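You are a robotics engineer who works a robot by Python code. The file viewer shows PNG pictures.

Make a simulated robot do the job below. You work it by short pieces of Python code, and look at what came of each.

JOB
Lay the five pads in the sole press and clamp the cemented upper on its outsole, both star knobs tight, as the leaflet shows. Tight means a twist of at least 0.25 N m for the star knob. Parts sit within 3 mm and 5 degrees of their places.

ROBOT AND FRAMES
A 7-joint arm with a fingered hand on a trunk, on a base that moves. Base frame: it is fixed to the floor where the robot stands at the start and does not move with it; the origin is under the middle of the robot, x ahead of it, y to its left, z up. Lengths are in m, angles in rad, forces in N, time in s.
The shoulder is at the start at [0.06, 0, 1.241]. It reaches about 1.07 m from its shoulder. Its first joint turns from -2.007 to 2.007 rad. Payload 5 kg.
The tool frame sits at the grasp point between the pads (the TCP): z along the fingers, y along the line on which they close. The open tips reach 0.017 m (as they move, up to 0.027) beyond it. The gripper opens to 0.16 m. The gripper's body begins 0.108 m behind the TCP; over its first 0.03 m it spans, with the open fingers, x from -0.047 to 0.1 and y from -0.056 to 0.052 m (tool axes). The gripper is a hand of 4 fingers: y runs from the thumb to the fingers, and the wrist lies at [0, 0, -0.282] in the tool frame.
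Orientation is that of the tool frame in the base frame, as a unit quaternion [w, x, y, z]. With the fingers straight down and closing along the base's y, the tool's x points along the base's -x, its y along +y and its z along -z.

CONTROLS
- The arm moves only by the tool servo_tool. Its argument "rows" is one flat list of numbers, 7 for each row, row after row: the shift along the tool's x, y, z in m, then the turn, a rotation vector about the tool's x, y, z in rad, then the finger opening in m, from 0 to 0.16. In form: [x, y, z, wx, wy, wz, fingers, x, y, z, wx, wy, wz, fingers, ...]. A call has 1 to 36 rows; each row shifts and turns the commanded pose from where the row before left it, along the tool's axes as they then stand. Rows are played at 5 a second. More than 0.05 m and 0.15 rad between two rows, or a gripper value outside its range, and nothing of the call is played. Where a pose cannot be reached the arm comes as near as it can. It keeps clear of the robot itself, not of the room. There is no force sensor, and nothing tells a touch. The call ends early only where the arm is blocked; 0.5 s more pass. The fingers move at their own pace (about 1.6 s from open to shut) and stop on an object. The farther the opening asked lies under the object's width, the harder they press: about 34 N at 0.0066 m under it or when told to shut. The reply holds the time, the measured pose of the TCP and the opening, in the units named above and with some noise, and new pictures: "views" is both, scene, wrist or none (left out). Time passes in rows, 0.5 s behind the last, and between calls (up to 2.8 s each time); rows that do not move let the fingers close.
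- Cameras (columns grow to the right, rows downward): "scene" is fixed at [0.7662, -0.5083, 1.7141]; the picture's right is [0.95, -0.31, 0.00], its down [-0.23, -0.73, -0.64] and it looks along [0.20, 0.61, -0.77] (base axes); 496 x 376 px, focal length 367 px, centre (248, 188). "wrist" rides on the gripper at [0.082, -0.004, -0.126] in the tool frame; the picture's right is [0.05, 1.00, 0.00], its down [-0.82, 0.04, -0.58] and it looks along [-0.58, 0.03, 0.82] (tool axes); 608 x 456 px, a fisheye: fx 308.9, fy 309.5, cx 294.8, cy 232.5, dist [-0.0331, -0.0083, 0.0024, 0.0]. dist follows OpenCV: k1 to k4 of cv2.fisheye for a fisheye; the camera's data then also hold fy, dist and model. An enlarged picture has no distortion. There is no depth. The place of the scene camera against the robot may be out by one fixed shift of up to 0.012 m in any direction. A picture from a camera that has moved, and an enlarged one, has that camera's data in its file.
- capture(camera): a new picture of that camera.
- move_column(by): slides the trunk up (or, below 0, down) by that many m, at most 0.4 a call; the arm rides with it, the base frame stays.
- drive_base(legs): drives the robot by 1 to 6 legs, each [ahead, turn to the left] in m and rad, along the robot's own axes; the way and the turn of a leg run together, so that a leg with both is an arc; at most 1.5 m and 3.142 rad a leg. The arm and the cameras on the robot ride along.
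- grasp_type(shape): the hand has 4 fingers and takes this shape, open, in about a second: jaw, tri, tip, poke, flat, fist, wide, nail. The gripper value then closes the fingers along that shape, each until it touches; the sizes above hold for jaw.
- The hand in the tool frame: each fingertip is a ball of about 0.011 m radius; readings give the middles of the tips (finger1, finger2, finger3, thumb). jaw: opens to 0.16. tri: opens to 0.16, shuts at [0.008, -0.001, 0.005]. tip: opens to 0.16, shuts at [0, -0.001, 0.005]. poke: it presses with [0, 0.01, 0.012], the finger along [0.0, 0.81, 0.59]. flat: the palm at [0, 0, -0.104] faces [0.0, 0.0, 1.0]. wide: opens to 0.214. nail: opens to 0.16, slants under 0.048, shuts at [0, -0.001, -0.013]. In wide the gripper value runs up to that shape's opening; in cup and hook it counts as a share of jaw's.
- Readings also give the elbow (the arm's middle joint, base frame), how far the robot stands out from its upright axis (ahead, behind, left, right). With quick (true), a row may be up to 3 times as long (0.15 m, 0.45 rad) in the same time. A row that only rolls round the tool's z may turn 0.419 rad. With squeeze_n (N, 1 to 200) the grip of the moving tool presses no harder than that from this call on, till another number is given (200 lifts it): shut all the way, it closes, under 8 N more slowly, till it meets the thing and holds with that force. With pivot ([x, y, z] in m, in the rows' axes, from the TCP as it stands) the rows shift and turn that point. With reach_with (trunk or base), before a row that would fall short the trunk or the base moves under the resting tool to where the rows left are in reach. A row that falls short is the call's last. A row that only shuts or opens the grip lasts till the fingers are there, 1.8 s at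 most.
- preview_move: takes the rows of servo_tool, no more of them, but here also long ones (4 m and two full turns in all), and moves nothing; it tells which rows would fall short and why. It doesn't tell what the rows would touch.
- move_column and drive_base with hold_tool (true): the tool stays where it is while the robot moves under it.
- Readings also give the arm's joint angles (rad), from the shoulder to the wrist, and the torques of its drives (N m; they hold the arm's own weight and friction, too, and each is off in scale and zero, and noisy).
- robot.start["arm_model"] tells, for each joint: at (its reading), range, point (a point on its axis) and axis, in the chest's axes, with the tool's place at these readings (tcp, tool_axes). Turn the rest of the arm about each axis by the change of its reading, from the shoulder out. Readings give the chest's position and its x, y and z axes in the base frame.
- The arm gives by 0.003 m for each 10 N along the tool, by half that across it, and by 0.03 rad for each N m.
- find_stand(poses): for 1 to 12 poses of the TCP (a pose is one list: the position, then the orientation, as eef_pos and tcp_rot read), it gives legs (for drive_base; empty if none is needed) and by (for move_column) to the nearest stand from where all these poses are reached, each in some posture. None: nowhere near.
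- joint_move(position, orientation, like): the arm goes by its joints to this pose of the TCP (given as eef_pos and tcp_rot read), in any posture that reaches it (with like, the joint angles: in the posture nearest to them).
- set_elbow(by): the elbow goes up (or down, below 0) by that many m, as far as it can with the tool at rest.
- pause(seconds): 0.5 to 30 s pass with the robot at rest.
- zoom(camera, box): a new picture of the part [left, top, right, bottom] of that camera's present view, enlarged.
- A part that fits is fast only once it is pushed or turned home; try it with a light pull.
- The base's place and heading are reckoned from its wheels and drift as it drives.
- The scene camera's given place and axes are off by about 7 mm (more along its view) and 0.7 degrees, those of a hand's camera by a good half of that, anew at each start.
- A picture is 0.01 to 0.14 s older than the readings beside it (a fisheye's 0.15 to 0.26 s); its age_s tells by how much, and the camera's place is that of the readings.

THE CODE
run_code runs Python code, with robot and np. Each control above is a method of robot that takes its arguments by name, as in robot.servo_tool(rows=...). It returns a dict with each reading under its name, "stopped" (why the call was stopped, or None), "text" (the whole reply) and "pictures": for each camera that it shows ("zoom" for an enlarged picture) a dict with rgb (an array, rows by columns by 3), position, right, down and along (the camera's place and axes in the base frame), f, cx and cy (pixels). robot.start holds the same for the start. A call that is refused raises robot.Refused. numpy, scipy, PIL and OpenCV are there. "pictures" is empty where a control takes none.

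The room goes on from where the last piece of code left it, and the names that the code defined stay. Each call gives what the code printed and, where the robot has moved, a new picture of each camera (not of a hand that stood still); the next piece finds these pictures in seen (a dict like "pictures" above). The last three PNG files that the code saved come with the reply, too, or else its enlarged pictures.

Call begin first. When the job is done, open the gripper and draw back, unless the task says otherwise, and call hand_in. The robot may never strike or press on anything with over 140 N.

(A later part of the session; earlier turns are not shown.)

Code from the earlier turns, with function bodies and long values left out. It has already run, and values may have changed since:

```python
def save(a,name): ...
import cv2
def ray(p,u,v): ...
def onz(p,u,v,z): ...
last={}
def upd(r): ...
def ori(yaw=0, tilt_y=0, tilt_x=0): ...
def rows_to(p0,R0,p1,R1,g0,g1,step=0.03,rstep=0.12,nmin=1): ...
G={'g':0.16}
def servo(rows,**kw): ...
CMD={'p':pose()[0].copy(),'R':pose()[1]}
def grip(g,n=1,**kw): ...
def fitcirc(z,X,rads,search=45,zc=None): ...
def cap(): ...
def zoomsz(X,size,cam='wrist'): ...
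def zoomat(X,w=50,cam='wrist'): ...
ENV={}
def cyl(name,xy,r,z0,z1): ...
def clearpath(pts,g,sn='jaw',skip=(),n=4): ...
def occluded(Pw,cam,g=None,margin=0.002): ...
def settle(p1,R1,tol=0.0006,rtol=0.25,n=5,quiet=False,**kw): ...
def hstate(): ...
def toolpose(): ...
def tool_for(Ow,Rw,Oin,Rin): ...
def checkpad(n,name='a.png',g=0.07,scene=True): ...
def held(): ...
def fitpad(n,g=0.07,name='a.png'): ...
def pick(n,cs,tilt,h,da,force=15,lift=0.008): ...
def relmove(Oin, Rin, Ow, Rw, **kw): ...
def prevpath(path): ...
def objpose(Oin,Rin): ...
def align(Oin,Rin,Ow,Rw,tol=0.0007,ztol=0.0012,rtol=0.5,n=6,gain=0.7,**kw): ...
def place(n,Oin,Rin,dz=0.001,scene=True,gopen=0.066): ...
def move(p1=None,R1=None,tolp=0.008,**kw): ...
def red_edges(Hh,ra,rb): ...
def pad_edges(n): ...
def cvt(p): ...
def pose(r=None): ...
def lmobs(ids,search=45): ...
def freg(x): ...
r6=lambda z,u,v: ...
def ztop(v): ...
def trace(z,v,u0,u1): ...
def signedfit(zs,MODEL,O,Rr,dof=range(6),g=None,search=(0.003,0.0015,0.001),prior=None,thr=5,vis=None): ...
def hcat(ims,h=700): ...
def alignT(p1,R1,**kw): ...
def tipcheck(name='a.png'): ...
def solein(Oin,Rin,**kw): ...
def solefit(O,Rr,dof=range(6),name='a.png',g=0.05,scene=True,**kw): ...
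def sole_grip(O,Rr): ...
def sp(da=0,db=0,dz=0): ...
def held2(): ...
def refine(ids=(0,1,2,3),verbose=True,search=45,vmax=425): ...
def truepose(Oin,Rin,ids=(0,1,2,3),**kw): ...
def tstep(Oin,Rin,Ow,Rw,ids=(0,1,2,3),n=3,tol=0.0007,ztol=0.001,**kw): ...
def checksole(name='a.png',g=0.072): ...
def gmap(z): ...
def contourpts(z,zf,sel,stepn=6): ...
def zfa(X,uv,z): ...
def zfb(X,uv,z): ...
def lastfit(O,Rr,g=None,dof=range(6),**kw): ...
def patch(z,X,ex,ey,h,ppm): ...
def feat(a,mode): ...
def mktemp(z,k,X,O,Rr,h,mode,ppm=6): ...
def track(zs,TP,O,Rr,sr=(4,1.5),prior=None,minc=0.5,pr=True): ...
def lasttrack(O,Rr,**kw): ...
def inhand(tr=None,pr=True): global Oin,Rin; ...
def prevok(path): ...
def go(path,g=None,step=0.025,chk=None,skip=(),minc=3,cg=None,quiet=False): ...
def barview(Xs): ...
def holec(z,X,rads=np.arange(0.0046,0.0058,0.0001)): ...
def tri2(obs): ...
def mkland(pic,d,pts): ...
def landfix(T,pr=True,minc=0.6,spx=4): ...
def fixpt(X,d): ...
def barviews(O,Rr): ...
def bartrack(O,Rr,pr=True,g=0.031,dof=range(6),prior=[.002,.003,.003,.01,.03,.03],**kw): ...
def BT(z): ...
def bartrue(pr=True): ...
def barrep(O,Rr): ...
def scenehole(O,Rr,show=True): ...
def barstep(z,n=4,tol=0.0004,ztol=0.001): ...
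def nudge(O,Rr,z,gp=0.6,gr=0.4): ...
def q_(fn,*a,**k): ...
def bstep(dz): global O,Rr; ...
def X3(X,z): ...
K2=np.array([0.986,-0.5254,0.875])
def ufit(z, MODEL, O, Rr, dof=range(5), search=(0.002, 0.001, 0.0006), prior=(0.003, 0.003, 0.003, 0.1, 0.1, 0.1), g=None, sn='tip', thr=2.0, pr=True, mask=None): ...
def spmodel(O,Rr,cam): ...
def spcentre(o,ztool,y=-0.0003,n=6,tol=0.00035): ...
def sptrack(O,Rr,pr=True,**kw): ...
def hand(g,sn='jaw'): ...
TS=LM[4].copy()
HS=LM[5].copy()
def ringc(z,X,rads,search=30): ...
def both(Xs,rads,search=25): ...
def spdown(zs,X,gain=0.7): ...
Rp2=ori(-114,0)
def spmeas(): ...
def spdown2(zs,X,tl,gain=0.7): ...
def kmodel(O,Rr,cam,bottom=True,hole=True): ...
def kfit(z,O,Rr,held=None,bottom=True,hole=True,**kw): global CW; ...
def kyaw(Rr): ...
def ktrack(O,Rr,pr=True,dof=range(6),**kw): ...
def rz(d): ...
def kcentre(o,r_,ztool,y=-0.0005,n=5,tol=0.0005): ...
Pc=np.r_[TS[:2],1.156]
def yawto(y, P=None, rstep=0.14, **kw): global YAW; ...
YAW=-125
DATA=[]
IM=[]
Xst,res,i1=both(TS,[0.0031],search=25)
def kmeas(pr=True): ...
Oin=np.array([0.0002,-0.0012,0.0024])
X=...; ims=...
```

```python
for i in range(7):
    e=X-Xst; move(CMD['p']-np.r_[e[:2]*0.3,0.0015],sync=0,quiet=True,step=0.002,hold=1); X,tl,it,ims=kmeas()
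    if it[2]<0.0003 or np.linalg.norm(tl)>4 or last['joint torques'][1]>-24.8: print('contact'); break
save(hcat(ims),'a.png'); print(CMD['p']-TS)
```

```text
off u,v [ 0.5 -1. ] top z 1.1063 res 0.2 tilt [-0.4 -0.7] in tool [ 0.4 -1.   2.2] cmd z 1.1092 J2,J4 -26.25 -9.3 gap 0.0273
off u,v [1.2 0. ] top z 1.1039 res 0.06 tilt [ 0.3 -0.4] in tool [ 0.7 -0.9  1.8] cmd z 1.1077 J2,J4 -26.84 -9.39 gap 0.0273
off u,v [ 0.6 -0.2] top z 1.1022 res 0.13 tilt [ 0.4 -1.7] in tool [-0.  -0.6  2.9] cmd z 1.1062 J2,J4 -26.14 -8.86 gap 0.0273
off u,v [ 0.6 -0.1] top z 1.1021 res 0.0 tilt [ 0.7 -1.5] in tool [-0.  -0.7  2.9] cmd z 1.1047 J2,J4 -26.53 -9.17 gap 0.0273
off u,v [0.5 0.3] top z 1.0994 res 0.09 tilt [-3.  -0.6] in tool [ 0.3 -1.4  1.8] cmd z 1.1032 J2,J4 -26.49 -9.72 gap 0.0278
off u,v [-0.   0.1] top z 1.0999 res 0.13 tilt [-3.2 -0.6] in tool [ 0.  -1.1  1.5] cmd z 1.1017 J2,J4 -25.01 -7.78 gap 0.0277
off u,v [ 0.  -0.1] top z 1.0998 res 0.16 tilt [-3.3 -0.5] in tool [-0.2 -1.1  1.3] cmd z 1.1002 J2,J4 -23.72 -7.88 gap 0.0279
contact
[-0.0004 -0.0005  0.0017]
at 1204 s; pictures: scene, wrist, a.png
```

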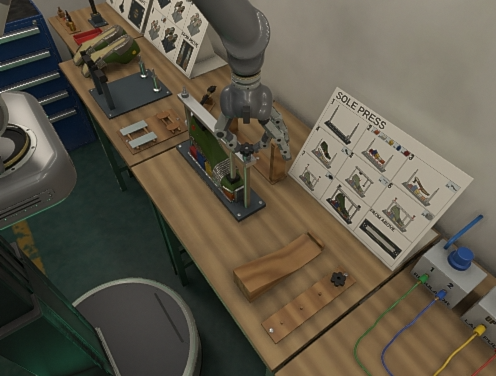

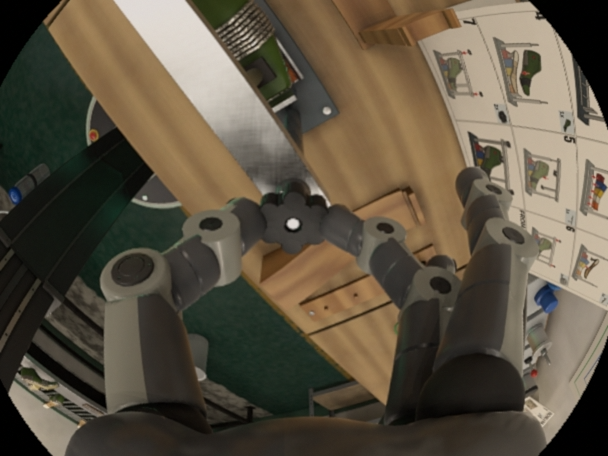

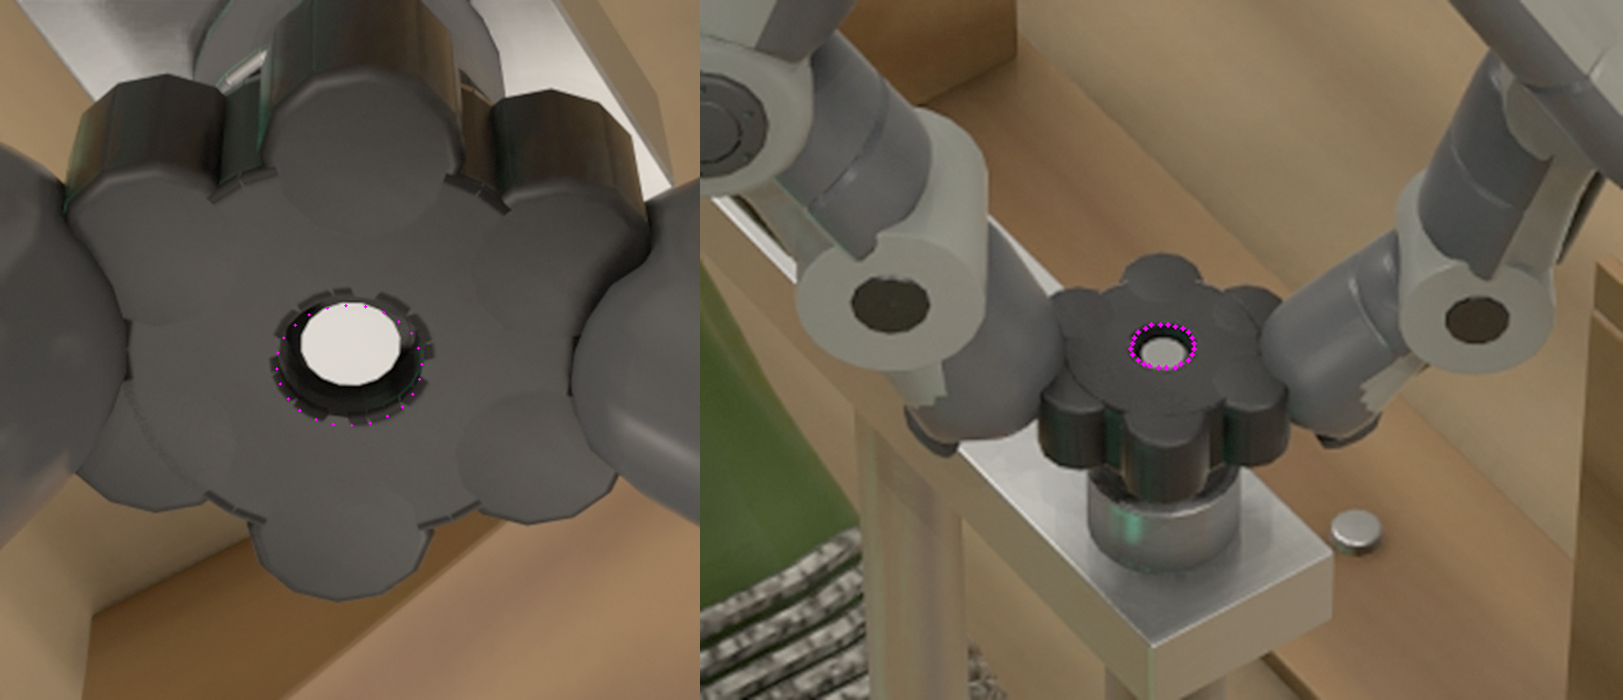

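```python
def t7(n=3):
    v=[]
    for i in range(n): upd(robot.pause(seconds=0.5)); v.append(last['joint torques'][6])
    return round(float(np.mean(v)),3)
print('t7 before',t7())
PS=CMD['p'].copy(); PS[:2]=TS[:2]+np.array([0.0002,-0.0004])
yawto(-155,PS+[0,0,0.0003],rstep=0.08); print('t7',last['joint torques'][6]); X,tl,it,ims=kmeas(); hstate()
yawto(-185,PS+[0,0,0.0002],rstep=0.08); print('t7',last['joint torques'][6]); X,tl,it,ims2=kmeas(); hstate()
save(np.vstack([hcat(ims),hcat(ims2)]),'a.png')
```

```text
t7 before -0.167
t7 -0.17
off u,v [-0.4  0.3] top z 1.1 res 0.75 tilt [-3.1 -0.9] in tool [-0.1 -0.7  1.7] cmd z 1.1005 J2,J4 -23.95 -8.1 gap 0.0279
gap 0.0279 tips [[0.0302, 0.0952, 0.0049], [0.0003, 0.0233, 0.0058], [-0.0304, 0.0955, 0.0047], [-0.0004, -0.0259, 0.0045]] tq [0.21, -23.95, -5.07, -8.1, -0.26, -0.46, -0.11]
t7 -0.13
off u,v [-3.6 -0.4] top z 1.0934 res 1.2 tilt [-3.1 -0.7] in tool [-3.   0.   7.9] cmd z 1.1004 J2,J4 -23.62 -6.85 gap 0.0279
gap 0.0279 tips [[0.0302, 0.0952, 0.0049], [0.0003, 0.0233, 0.0058], [-0.0304, 0.0955, 0.0047], [-0.0004, -0.0259, 0.0045]] tq [-0.23, -23.62, -5.44, -6.85, -0.21, 0.29, -0.11]
at 1210 s; pictures: scene, wrist, a.png
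```

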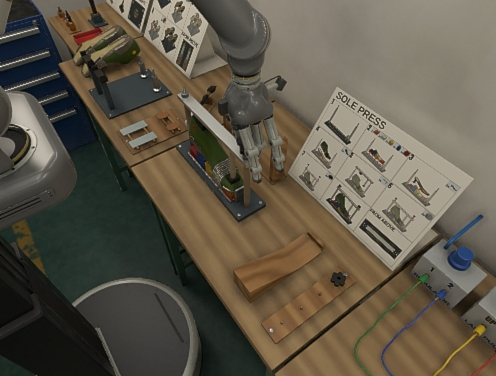

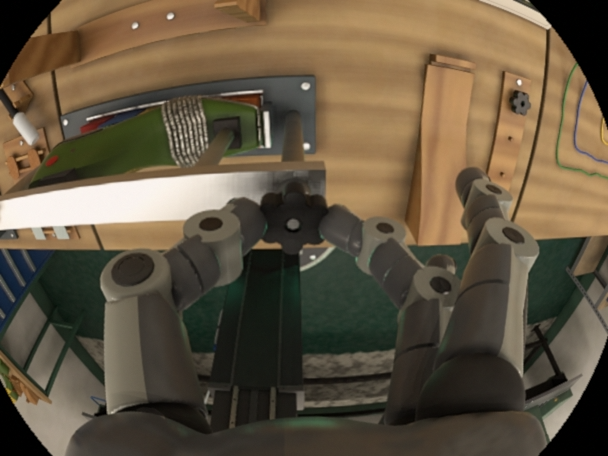

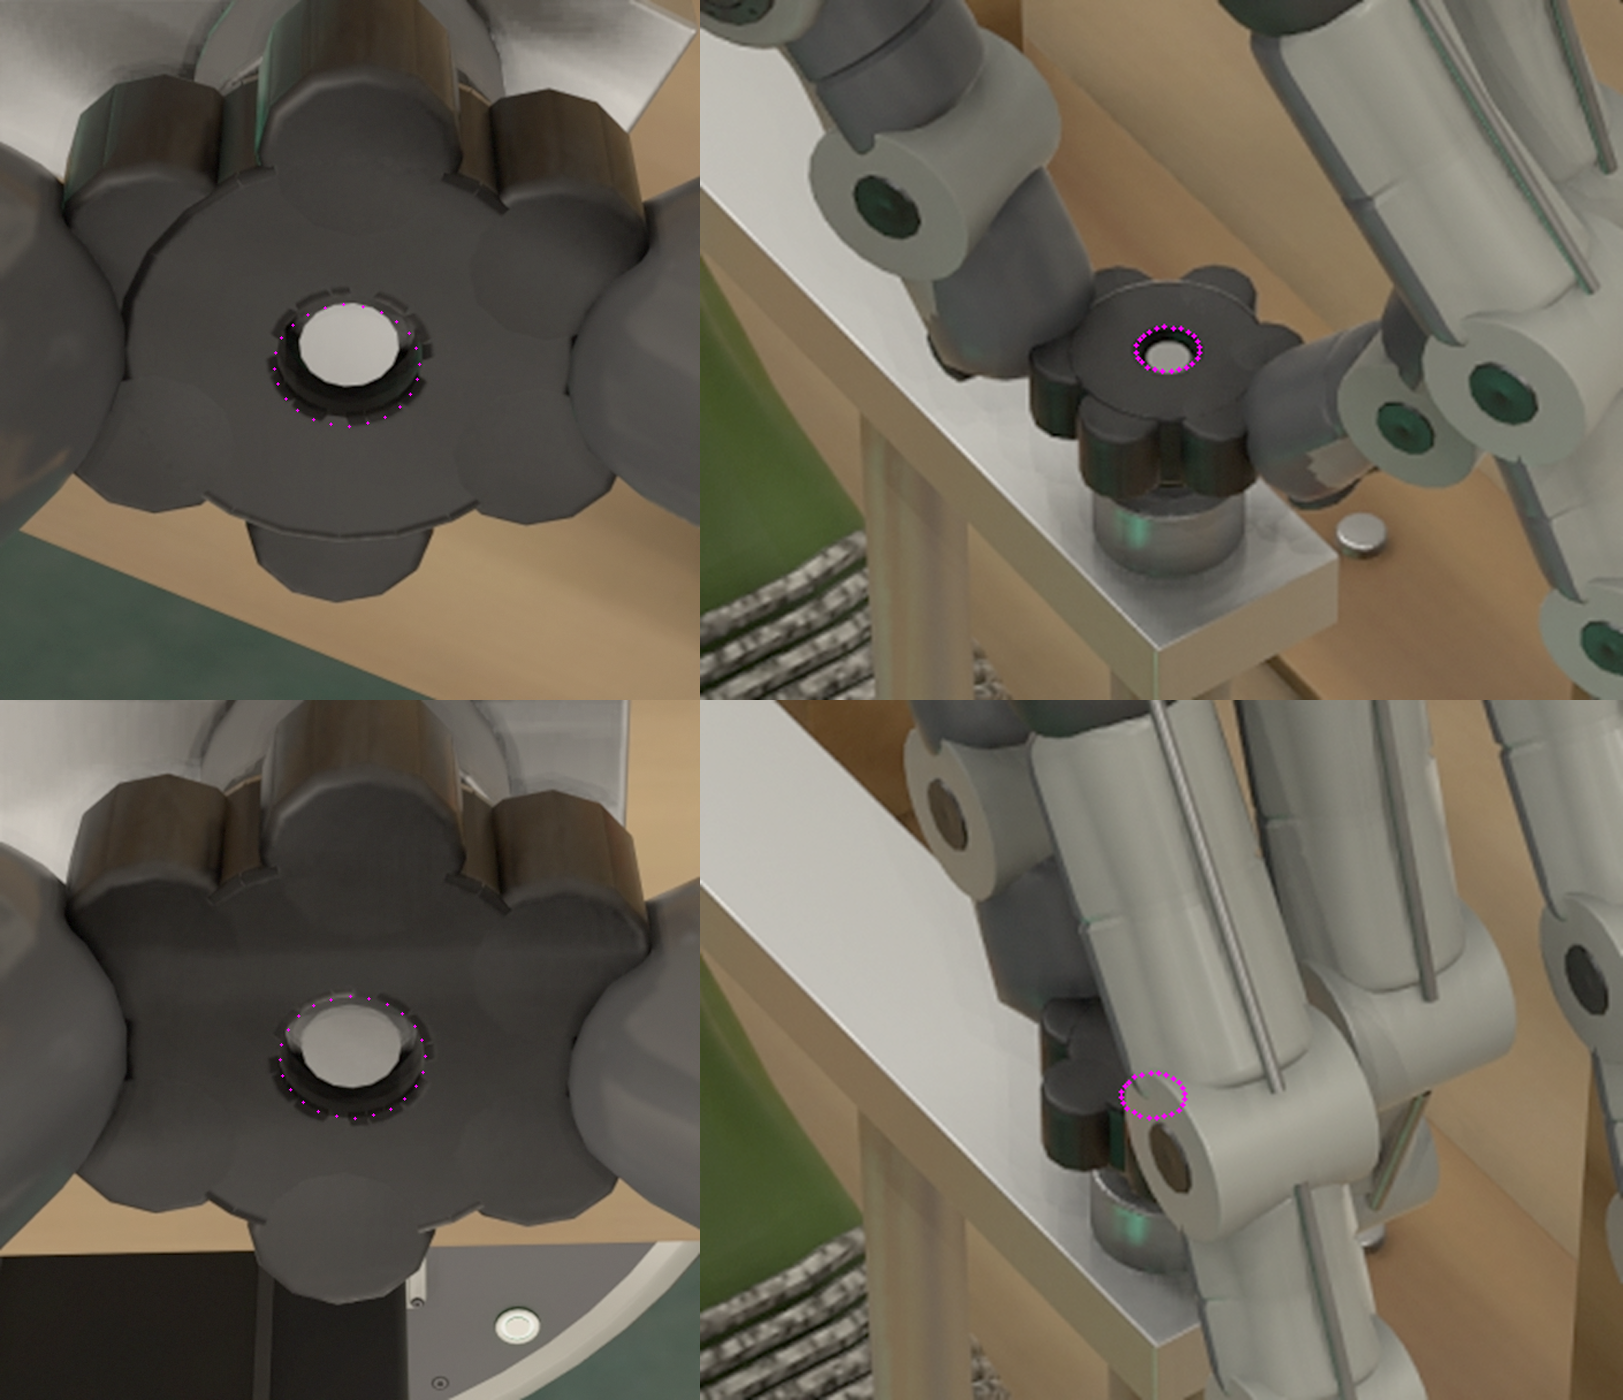

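```python
def kstate(S,z0=1.099,held=None,pr=True,yaw=None):
    # knob pose from the wrist camera; height from the stud tip seen in its hole
    upd(robot.pause(seconds=0.5)); tp,Rt=toolpose()
    zs=zoomsz(S,0.052); b=fitcirc(zs,S,[0.0030],search=45); Sv=onz(zs,*b[1],S[2])
    o,r_,im=kfit(zs,np.r_[Sv[:2],z0],rz(YAW if yaw is None else yaw),held=held,hole=False,pr=False,dof=range(6),prior=(.002,.002,.002,.1,.1,.2),search=(0.003,0.0015,0.0007))
    ax=r_.apply([0,0,1]); c,dd=ray(zs,*b[1]); sol=np.linalg.lstsq(np.c_[dd,-ax],o-c,rcond=None)[0]; miss=np.linalg.norm(c+dd*sol[0]-o-ax*sol[1])
    it=Rt.inv().apply(o-tp)
    if pr: print('yaw',YAW,'stud over knob top mm',round(sol[1]*1000,2),'miss',round(miss*1000,2),'tilt',np.degrees(ax[:2]).round(1),'kyaw-hand',round((kyaw(r_)-kyaw(Rt)+30)%60-30,1),'in tool',(it*1000).round(1),'J2',last['joint torques'][1],'t7',last['joint torques'][6],'gap',last['finger_gap'],int(b[0]))
    for u,v in b[3][::3]: cv2.circle(im,(int(u),int(v)),1,(255,0,0),-1)
    return sol[1],o,r_,it,im
s0=kstate(TS); ims=[s0[-1]]
for y,dz in ((-245,0.0),(-305,-0.0002)):
    yawto(y,PS+[0,0,dz],rstep=0.10); print('t7',last['joint torques'][6],'q7',last['joint angles'][6]); s0=kstate(TS); ims.append(s0[-1])
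ims.append(zoomat(TS-[0,0,0.01],36,'scene')['rgb'])
save(hcat(ims[1:]),'a.png')
```

```text
yaw -185 stud over knob top mm -1.17 miss 0.02 tilt [ 1.2 -0.3] kyaw-hand 0.1 in tool [ 1.2 -1.1  0.6] J2 -23.41 t7 -0.18 gap 0.0279 900
t7 -0.16 q7 1.618
yaw -245 stud over knob top mm -1.11 miss 0.0 tilt [ 0.7 -0.3] kyaw-hand 0.2 in tool [ 0.9 -1.1  0.3] J2 -23.27 t7 -0.06 gap 0.0279 1549
t7 -0.11 q7 2.442
yaw -305 stud over knob top mm -0.89 miss 0.01 tilt [-0.2 -0.6] kyaw-hand 0.1 in tool [ 0.8 -0.7  0.3] J2 -23.14 t7 -0.06 gap 0.0287 1262
at 1216 s; pictures: scene, wrist
```

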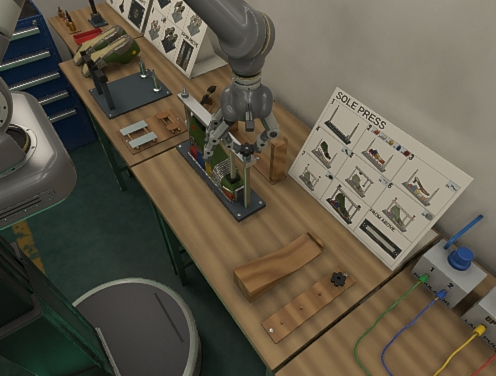

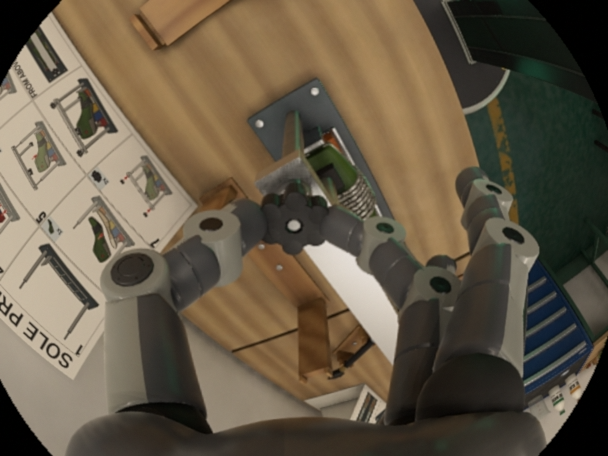

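View /workdir/runs/start0/a.png

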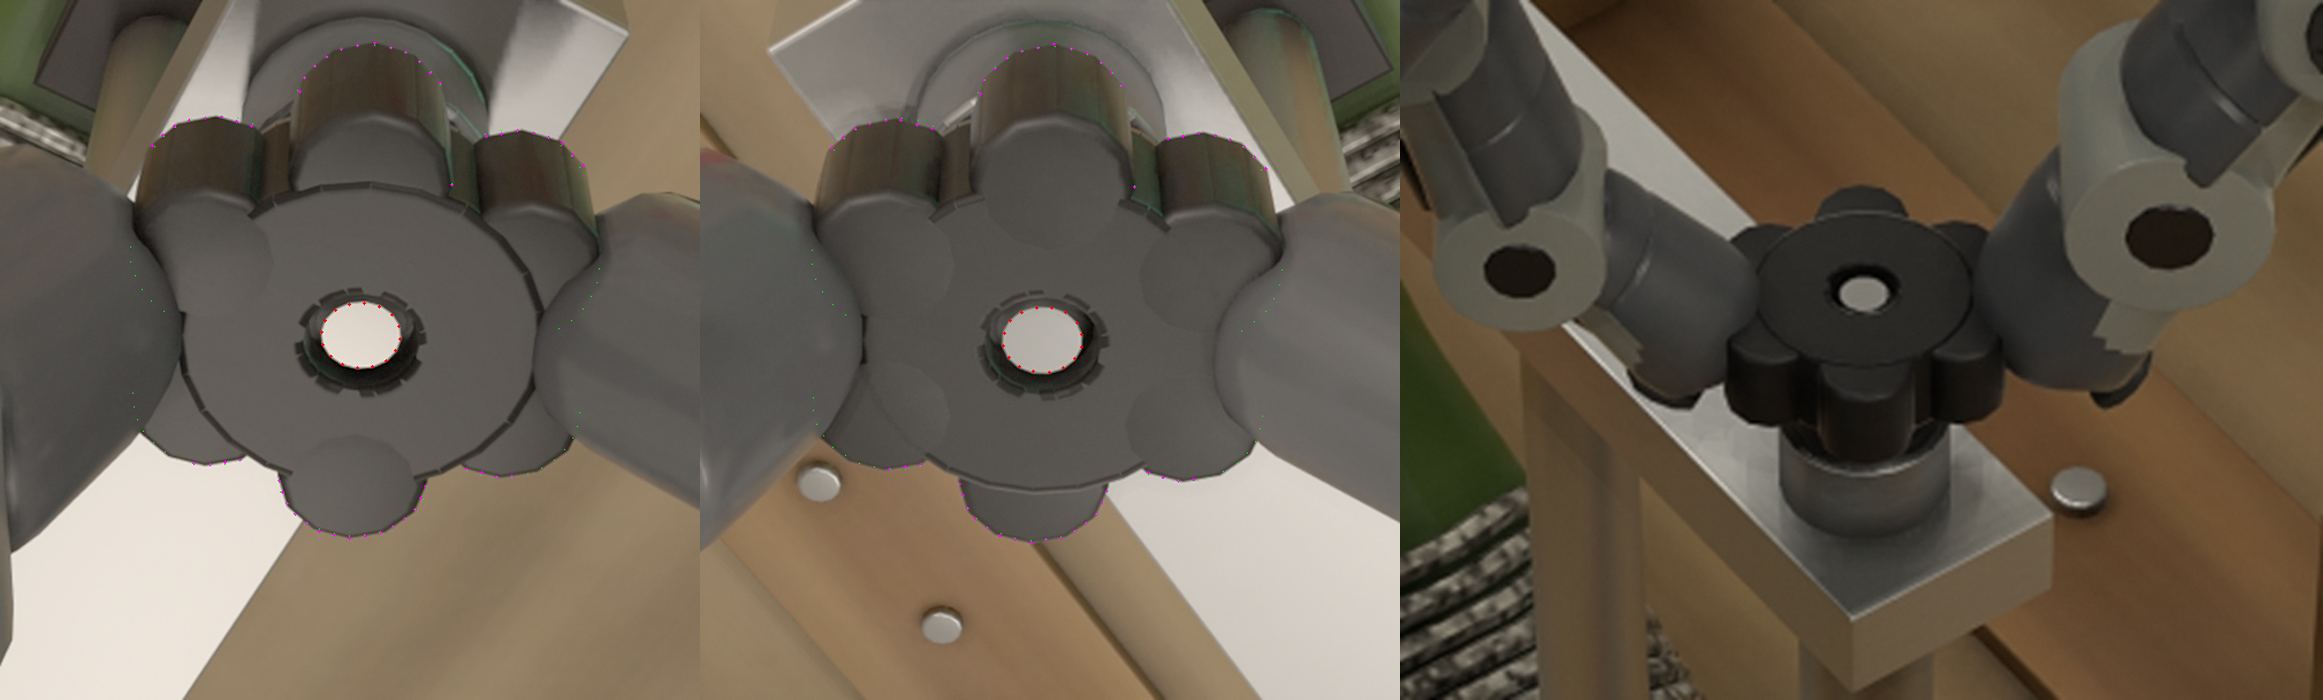

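```python
def kopen():
    grip(0.0,squeeze_n=4); grip(0.036,n=1); grip(0.047,n=2,squeeze_n=200)
def kclose(f=14):
    grip(0.036,squeeze_n=8); grip(0.0,squeeze_n=8); upd(robot.pause(seconds=0.7)); grip(0.0,squeeze_n=f); upd(robot.pause(seconds=0.5))
def stroke(S,P,y0,y1,seg=60,lim=0.12,z0=1.099,pitch=0.00125):
    P=np.array(P,float); base=None; y=y0
    while y>y1+0.1:
        yn=max(y-seg,y1); P=P-[0,0,pitch*(y-yn)/360]; yawto(yn,P,rstep=0.13); y=yn
        t=last['joint torques'][6]; print('  yaw',y,'t7',t,'J2',last['joint torques'][1],'q7',last['joint angles'][6])
        if abs(t+0.12)>lim:
            t=t7(2); print('  again',t)
            if abs(t+0.12)>lim: print('  resistance'); break
    return P
PS[2]=CMD['p'][2]+0.0012
kopen(); s0=kstate(TS,held=False)
yawto(55,PS); print(last['joint angles']); s1=kstate(TS,held=False)
kclose(); s1=kstate(TS)
PS=stroke(TS,PS-[0,0,0.0005],55,-305); s2=kstate(TS)
save(hcat([s2[-1],zoomat(TS-[0,0,0.01],36,'scene')['rgb']]),'a.png')
```

```text
yaw -305 stud over knob top mm -1.01 miss 0.0 tilt [ 0.  -0.3] kyaw-hand 0.1 in tool [ 1.2 -0.8 -1.3] J2 -24.05 t7 -0.15 gap 0.0469 1252
[0.593, 0.578, 0.452, 2.028, -0.611, 0.73, -2.592]
yaw 55 stud over knob top mm -0.91 miss 0.02 tilt [ 0.3 -0.5] kyaw-hand 0.2 in tool [ 1.2 -1.4 -0.6] J2 -25.86 t7 -0.07 gap 0.0469 1330
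yaw 55 stud over knob top mm -0.84 miss 0.02 tilt [-0.4 -0.7] kyaw-hand 0.1 in tool [ 1.  -0.9 -0.4] J2 -25.65 t7 -0.14 gap 0.0281 1274
  yaw -5 t7 -0.05 J2 -25.58 q7 -1.707
  yaw -65 t7 -0.16 J2 -26.83 q7 -0.859
  yaw -125 t7 -0.12 J2 -26.35 q7 -0.009
  yaw -185 t7 -0.13 J2 -25.28 q7 0.794
  yaw -245 t7 -0.19 J2 -23.21 q7 1.607
  yaw -305 t7 -0.11 J2 -24.14 q7 2.431
yaw -305 stud over knob top mm 0.44 miss 0.02 tilt [-0.2 -0.6] kyaw-hand 0.2 in tool [ 0.9 -0.9 -0.2] J2 -24.24 t7 -0.19 gap 0.0271 1204
at 1248 s; pictures: scene, wrist, a.png
```

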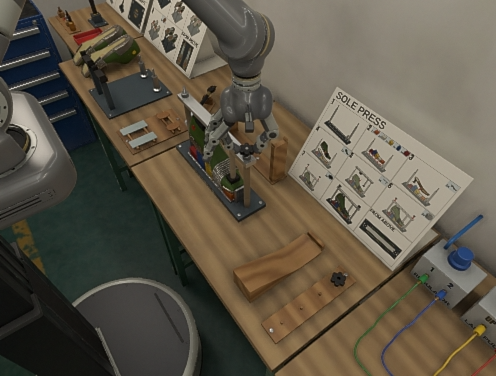

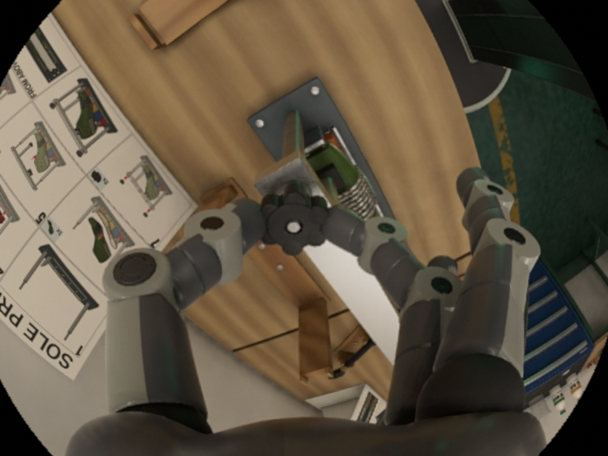

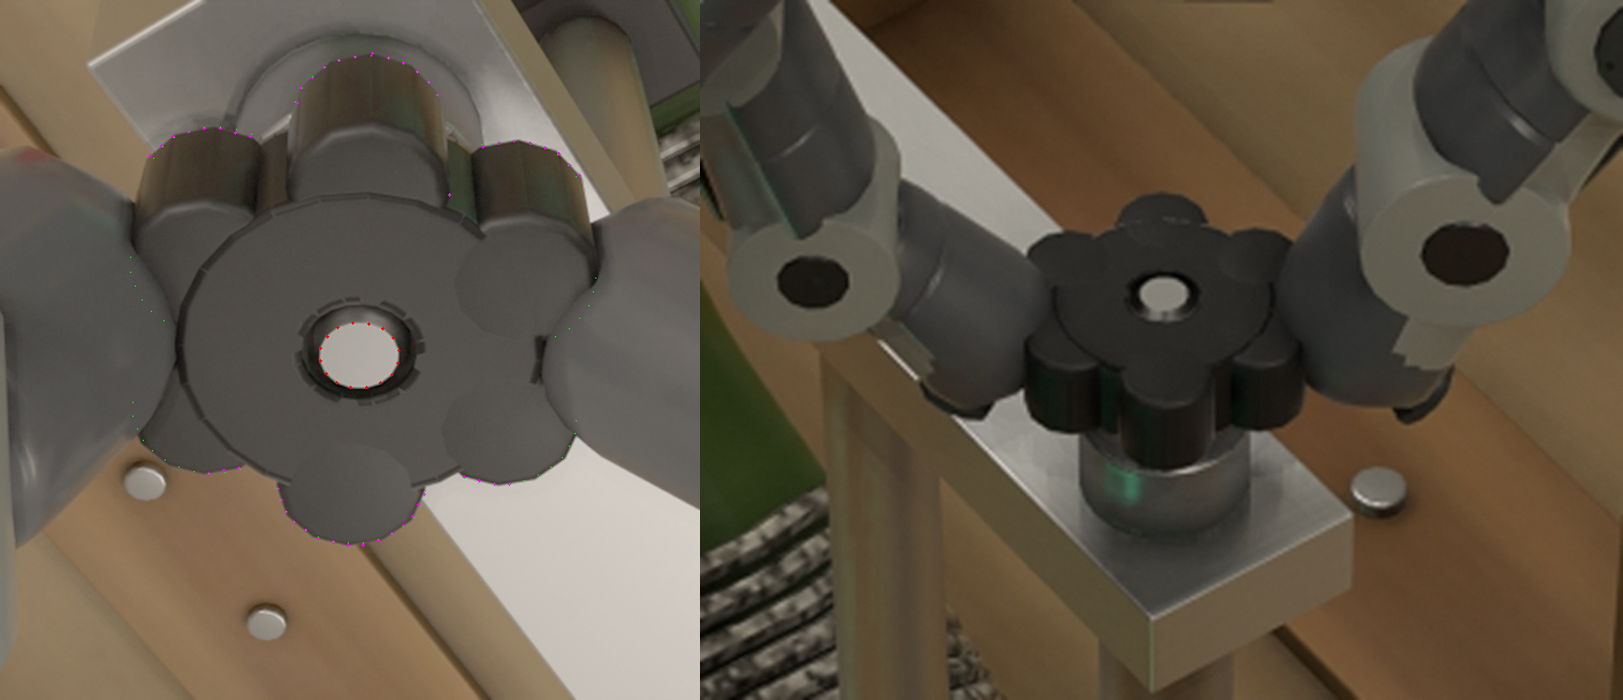

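```python
hb0=zoomat(HS-[0,0,0.02],36,'scene')
PS[2]+=0.0003
kopen(); yawto(55,PS); s1=kstate(TS,held=False,z0=1.098)
kclose(); PS=stroke(TS,PS-[0,0,0.0003],55,-305); s2=kstate(TS,z0=1.097)
kopen(); s3=kstate(TS,held=False,z0=1.097)
hb1=zoomat(HS-[0,0,0.02],36,'scene')
g0,g1=[h['rgb'].astype(np.float32).mean(2) for h in (hb0,hb1)]
print('heel end shift px',cv2.phaseCorrelate(g0[150:300,150:350],g1[150:300,150:350]))
save(hcat([zoomat(TS-[0,0,0.01],30,'scene')['rgb'],hb1['rgb']]),'a.png')
```

```text
yaw 55 stud over knob top mm 0.3 miss 0.04 tilt [ 0.3 -0.3] kyaw-hand 0.5 in tool [ 0.5 -0.8 -0.5] J2 -26.0 t7 -0.14 gap 0.0465 1233
  yaw -5 t7 -0.11 J2 -27.07 q7 -1.691
  yaw -65 t7 -0.17 J2 -26.55 q7 -0.853
  yaw -125 t7 -0.21 J2 -27.16 q7 -0.012
  yaw -185 t7 -0.13 J2 -24.63 q7 0.812
  yaw -245 t7 -0.13 J2 -23.84 q7 1.607
  yaw -305 t7 -0.1 J2 -24.52 q7 2.428
yaw -305 stud over knob top mm 1.37 miss 0.03 tilt [0.2 0.2] kyaw-hand 0.6 in tool [ 1.  -1.2 -0.5] J2 -24.95 t7 -0.11 gap 0.0284 1203
yaw -305 stud over knob top mm 1.5 miss 0.02 tilt [ 0.2 -0.3] kyaw-hand 0.8 in tool [ 1.3 -1.3 -0.8] J2 -24.28 t7 -0.2 gap 0.0459 1186
heel end shift px ((0.02309403717661951, 0.016512702951288816), 0.9698166297912598)
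at 1283 s; pictures: scene, wrist, a.png
```

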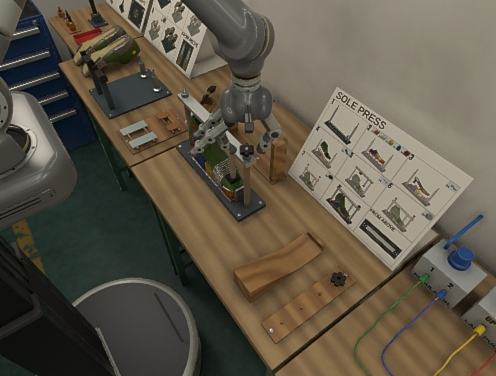

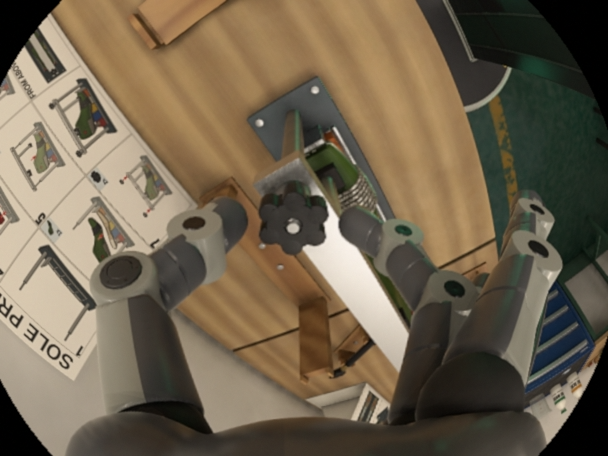

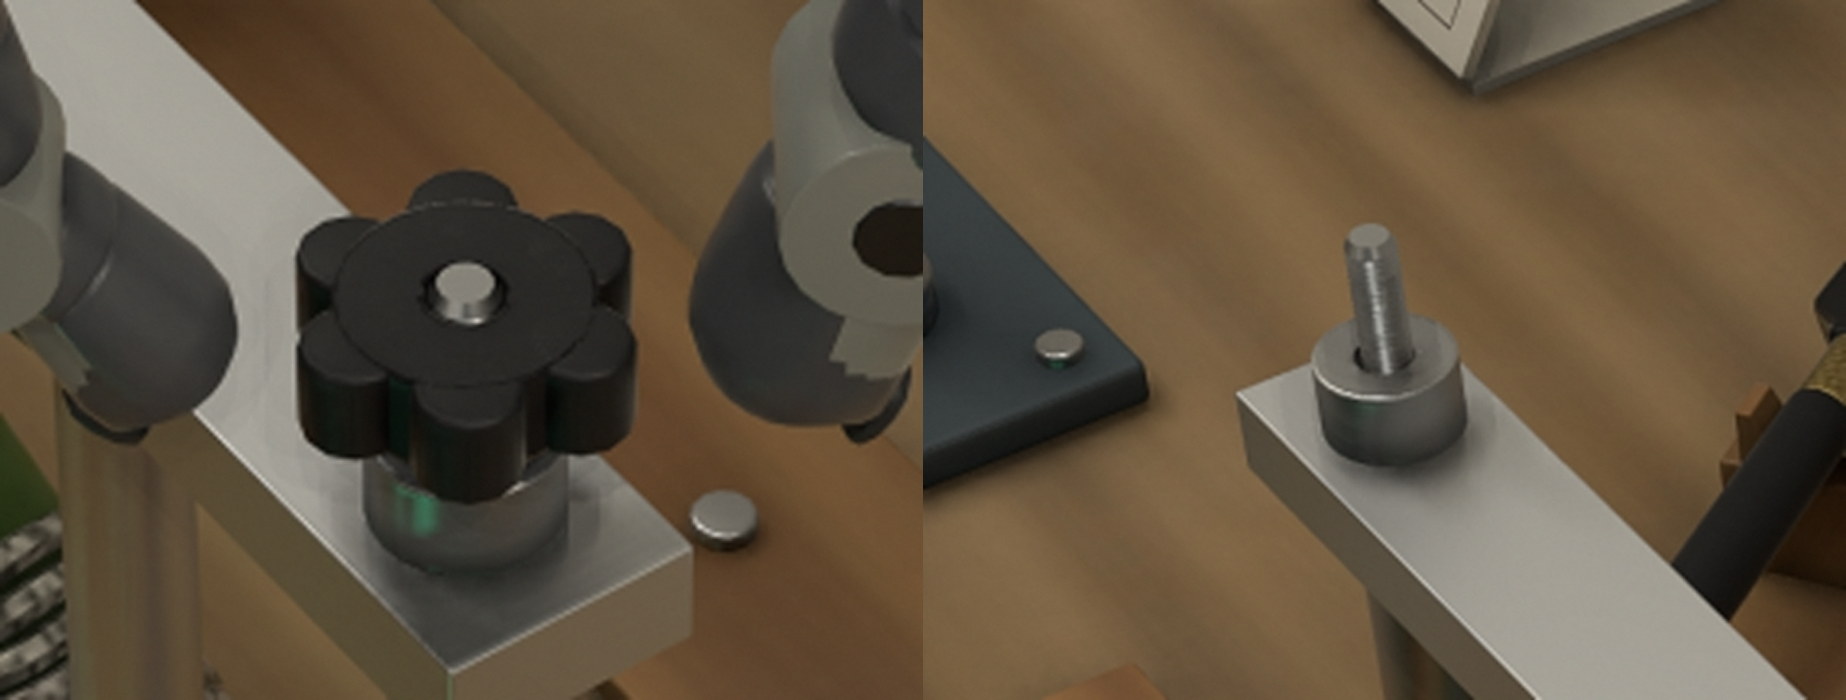

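```python
PT=PS.copy(); KY={'T':-304.3}
cyl('kR',TS[:2],0.019,1.078,1.098)
move(CMD['p']+[0,0,0.06],sync=0,step=0.01,quiet=True); yawto(-210,np.r_[TS[:2],1.17])
Rk=ori(-210,0)
go([((0.94,-0.36,1.16),Rk),((0.98,-0.52,1.02),Rk),((0.987,-0.5256,0.915),Rk)],g=0.046,quiet=True)
upd(robot.pause(seconds=0.6)); tp,Rt=toolpose()
o,r_,i1=ktrack(K2+[0.001,0,0.002],rz(-210),dof=[0,1,5],search=(0.003,0.0015,0.0008),prior=(.004,.004,.004,.1,.1,.3))
o,r_,i2=ktrack(o,r_,dof=[0,1,2,5]); save(hcat(i1+i2),'a.png')
clearpath([(CMD['p'],CMD['R']),(np.r_[CMD['p'][:2],0.8755],CMD['R'])],0.042,'tip',skip=('k2',),n=6)
```

```text
[(26.0, 'k2', 'f2tip'), (41.0, 'tray', 'f2tip'), (44.0, 'cradle2', 'thtip'), (47.0, 'table', 'f2tip')]
ufit [ 0.9864 -0.526   0.877 ] axis tilt u,v deg [0. 0.] n 94 med 0.09 inl 0.79
   knob yaw 149.6
ufit [ 0.9871 -0.5264  0.8785] axis tilt u,v deg [0. 0.] n 94 med 0.08 inl 0.95
   knob yaw 149.7
[(1.5, 'tray', 'f2tip'), (7.5, 'table', 'f2tip'), (25.9, 'cradle2', 'th'), (93.2, 'leaflet', 'cam'), (101.8, 'leafbase', 'th'), (126.2, 'cradle', 'palm')]
at 1294 s; pictures: scene, wrist, a.png
```

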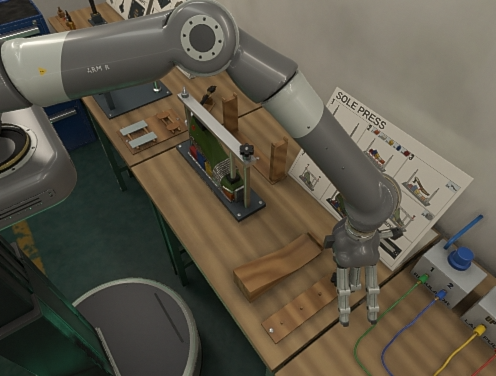

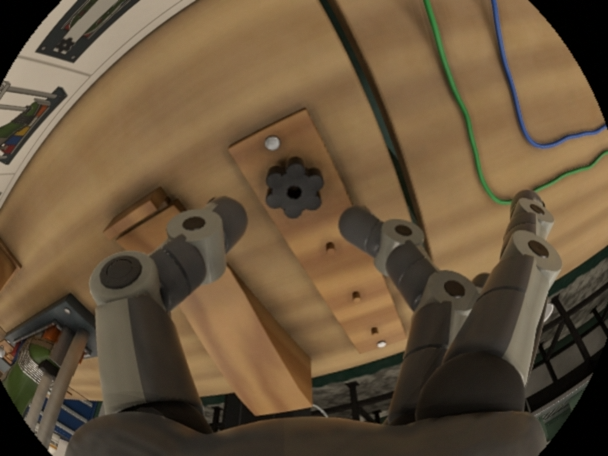

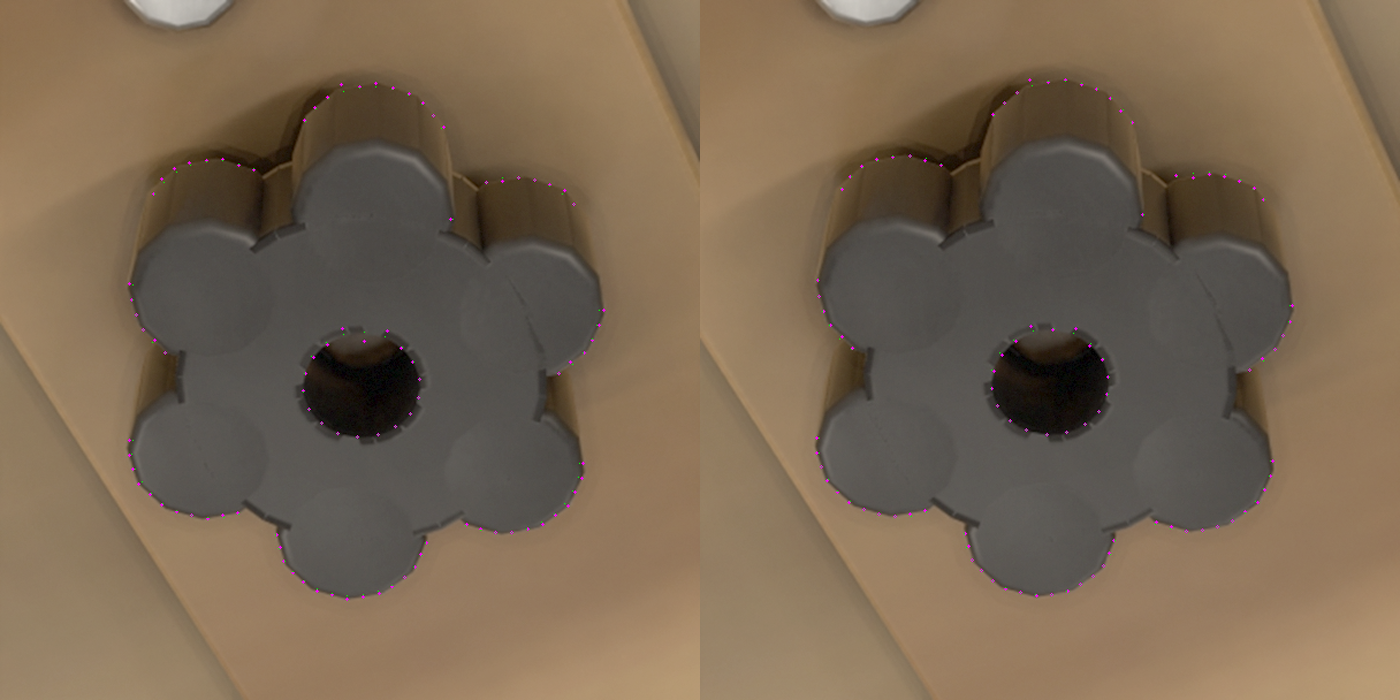

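```python
grip(0.042)
o,r_=kcentre(o,r_,0.022,y=-0.001,n=2); o,r_=kcentre(o,r_,-0.0003,y=-0.001)
grip(0.0,squeeze_n=8); upd(robot.pause(seconds=1.5)); grip(0.0,squeeze_n=14); upd(robot.pause(seconds=1.0)); hstate()
tp,Rt=toolpose(); o,r_,ims=ktrack(o,r_); Oin=Rt.inv().apply(o-tp); Rin=Rt.inv()*r_; print(Oin*1000)
allim=ims
for dz in (0.003,0.005,0.008):
    move(CMD['p']+[0,0,dz],sync=0,quiet=True,step=0.003,hold=1)
    o,r_,ims=inhand(ktrack); allim+=ims; print(Oin*1000,last['finger_gap'])
    if np.degrees(np.arccos(r_.apply([0,0,1])[2]))>8: print('tilting'); break
save(hcat(allim[-1:]),'a.png')
```

```text
in tool [ 1.  -0.4 36.4] dyaw -0.3 J2 -39.42
in tool [ 0.5 -0.4 21.9] dyaw 0.1 J2 -39.82
in tool [ 0.4 -0.4 22.3] dyaw 0.1 J2 -39.46
in tool [-0.5 -1.3 -0. ] dyaw 0.1 J2 -40.13
gap 0.0284 tips [[0.0296, 0.0955, 0.0041], [0.0, 0.0224, 0.0063], [-0.0303, 0.0943, 0.0043], [0.0002, -0.0274, 0.004]] tq [0.26, -39.43, -8.29, -8.53, -0.21, -0.3, -0.18]
ufit [ 0.9875 -0.527   0.8792] axis tilt u,v deg [-1.6  0.8] n 69 med 0.08 inl 0.91
   knob yaw 150.2
[ 0.3787 -1.5416 -0.8903]
ufit [ 0.9888 -0.5267  0.8819] axis tilt u,v deg [-1.3  0.6] n 69 med 0.07 inl 0.9
   knob yaw 150.3
in-hand change mm [ 0.08  0.05 -0.17] deg [ 0.08 -0.38 -0.04]
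[ 0.4604 -1.4947 -1.0611] 0.0284
ufit [ 0.9874 -0.5255  0.886 ] axis tilt u,v deg [-1.5  0.7] n 69 med 0.05 inl 0.93
   knob yaw 150.2
in-hand change mm [-0.17  0.07  0.36] deg [-0.05  0.22  0.03]
[ 0.2919 -1.42   -0.6995] 0.0285
ufit [ 0.988  -0.5274  0.8949] axis tilt u,v deg [-1.5  0.5] n 69 med 0.08 inl 0.9
   knob yaw 150.3
in-hand change mm [-0.06  0.04  0.05] deg [ 0.15 -0.15  0.02]
[ 0.2275 -1.3845 -0.6485] 0.0285
at 1308 s; pictures: scene, wrist, a.png
```

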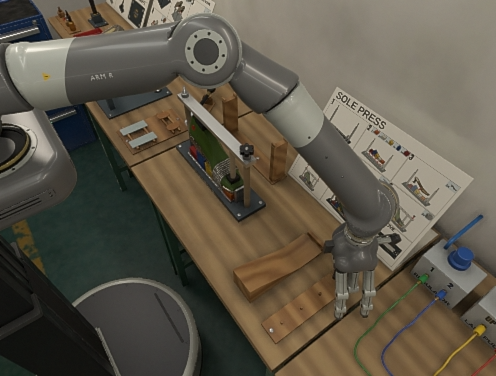

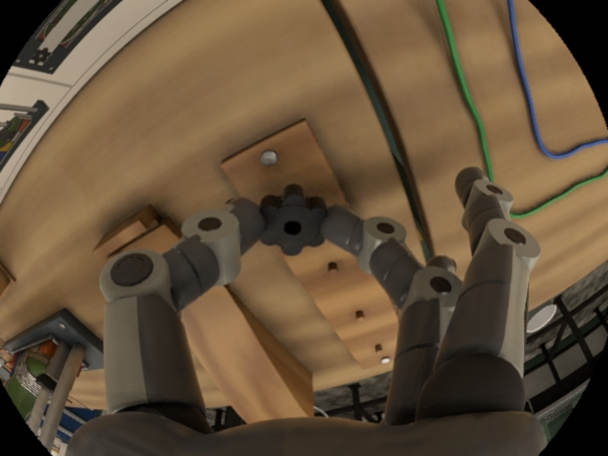

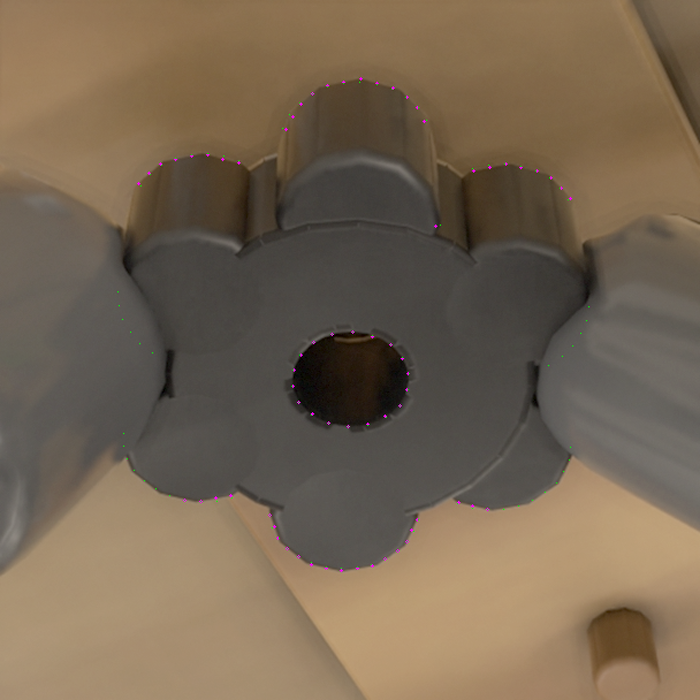

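```python
del ENV['k2']
move(CMD['p']+[0,0,0.04],sync=0,quiet=True,step=0.008)
go([((0.97,-0.50,1.02),Rk),((0.92,-0.35,1.17),ori(-165,0)),((0.93,-0.10,1.17),Rp2),(np.r_[HS[:2],1.17],Rp2),(np.r_[HS[:2],1.153],Rp2)],cg=0.029,quiet=True,step=0.02)
YAW=-114; move(np.r_[HS[:2],1.153],ori(YAW,0),sync=0,quiet=True)
o,r_,ims=inhand(ktrack); tp,Rt=toolpose()
Xst,res,i1=both(HS,[0.0031],search=25); print('stud',(Xst-HS)*1000,res*1000,last['joint angles'])
Oin=Oin+np.array([-0.0006,0,0.001])
X,tl,it,ims=kmeas()
for z in (1.128,1.122,1.119,1.118):
    e=X-np.r_[Xst[:2],z]; move(CMD['p']-e*[0.6,0.6,1],sync=0,quiet=True,step=0.004,hold=1); X,tl,it,ims=kmeas()
save(np.vstack([hcat(i1),hcat(ims)]),'a.png'); print(CMD['p']-HS)
```

```text
[(42.0, 'thrL', 'f2tip'), (54.7, 'thrR', 'f2tip'), (55.0, 'kR', 'f2tip'), (59.7, 'tray', 'f2tip')]
ufit [0.9391 0.1082 1.1533] axis tilt u,v deg [-0.7 -1.4] n 69 med 0.08 inl 0.88
   knob yaw -113.0
in-hand change mm [ 0.55  0.21 -0.28] deg [-0.13  0.05 -0.52]
stud [ 0.2573  0.3413 -0.3327] [0.2041 0.2041] [-0.592, 0.499, -0.206, 1.911, -0.086, 0.867, 0.492]
off u,v [-0.3  0.3] top z 1.1513 res 0.29 tilt [-0.4 -1.5] in tool [-0.5 -0.8  1.1] cmd z 1.153 J2,J4 -27.13 -10.53 gap 0.0282
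off u,v [-1.   1.1] top z 1.1278 res 0.61 tilt [-0.2 -1.5] in tool [-0.4 -0.5  0.9] cmd z 1.1297 J2,J4 -28.1 -10.38 gap 0.0282
off u,v [ 0.3 -0.7] top z 1.1229 res 0.09 tilt [-0.8 -1.3] in tool [-0.1 -1.2  0.5] cmd z 1.1239 J2,J4 -28.26 -10.22 gap 0.0282
off u,v [-0.  -0.7] top z 1.1197 res 0.0 tilt [-0.6 -1.3] in tool [-0.5 -1.1  1. ] cmd z 1.1199 J2,J4 -29.12 -10.18 gap 0.0282
off u,v [0.3 0.3] top z 1.1168 res 0.0 tilt [ 0.1 -1.3] in tool [-0.5 -1.1  1. ] cmd z 1.1183 J2,J4 -28.82 -9.79 gap 0.0282
[0.0007 0.     0.0202]
at 1328 s; pictures: scene, wrist, a.png
```

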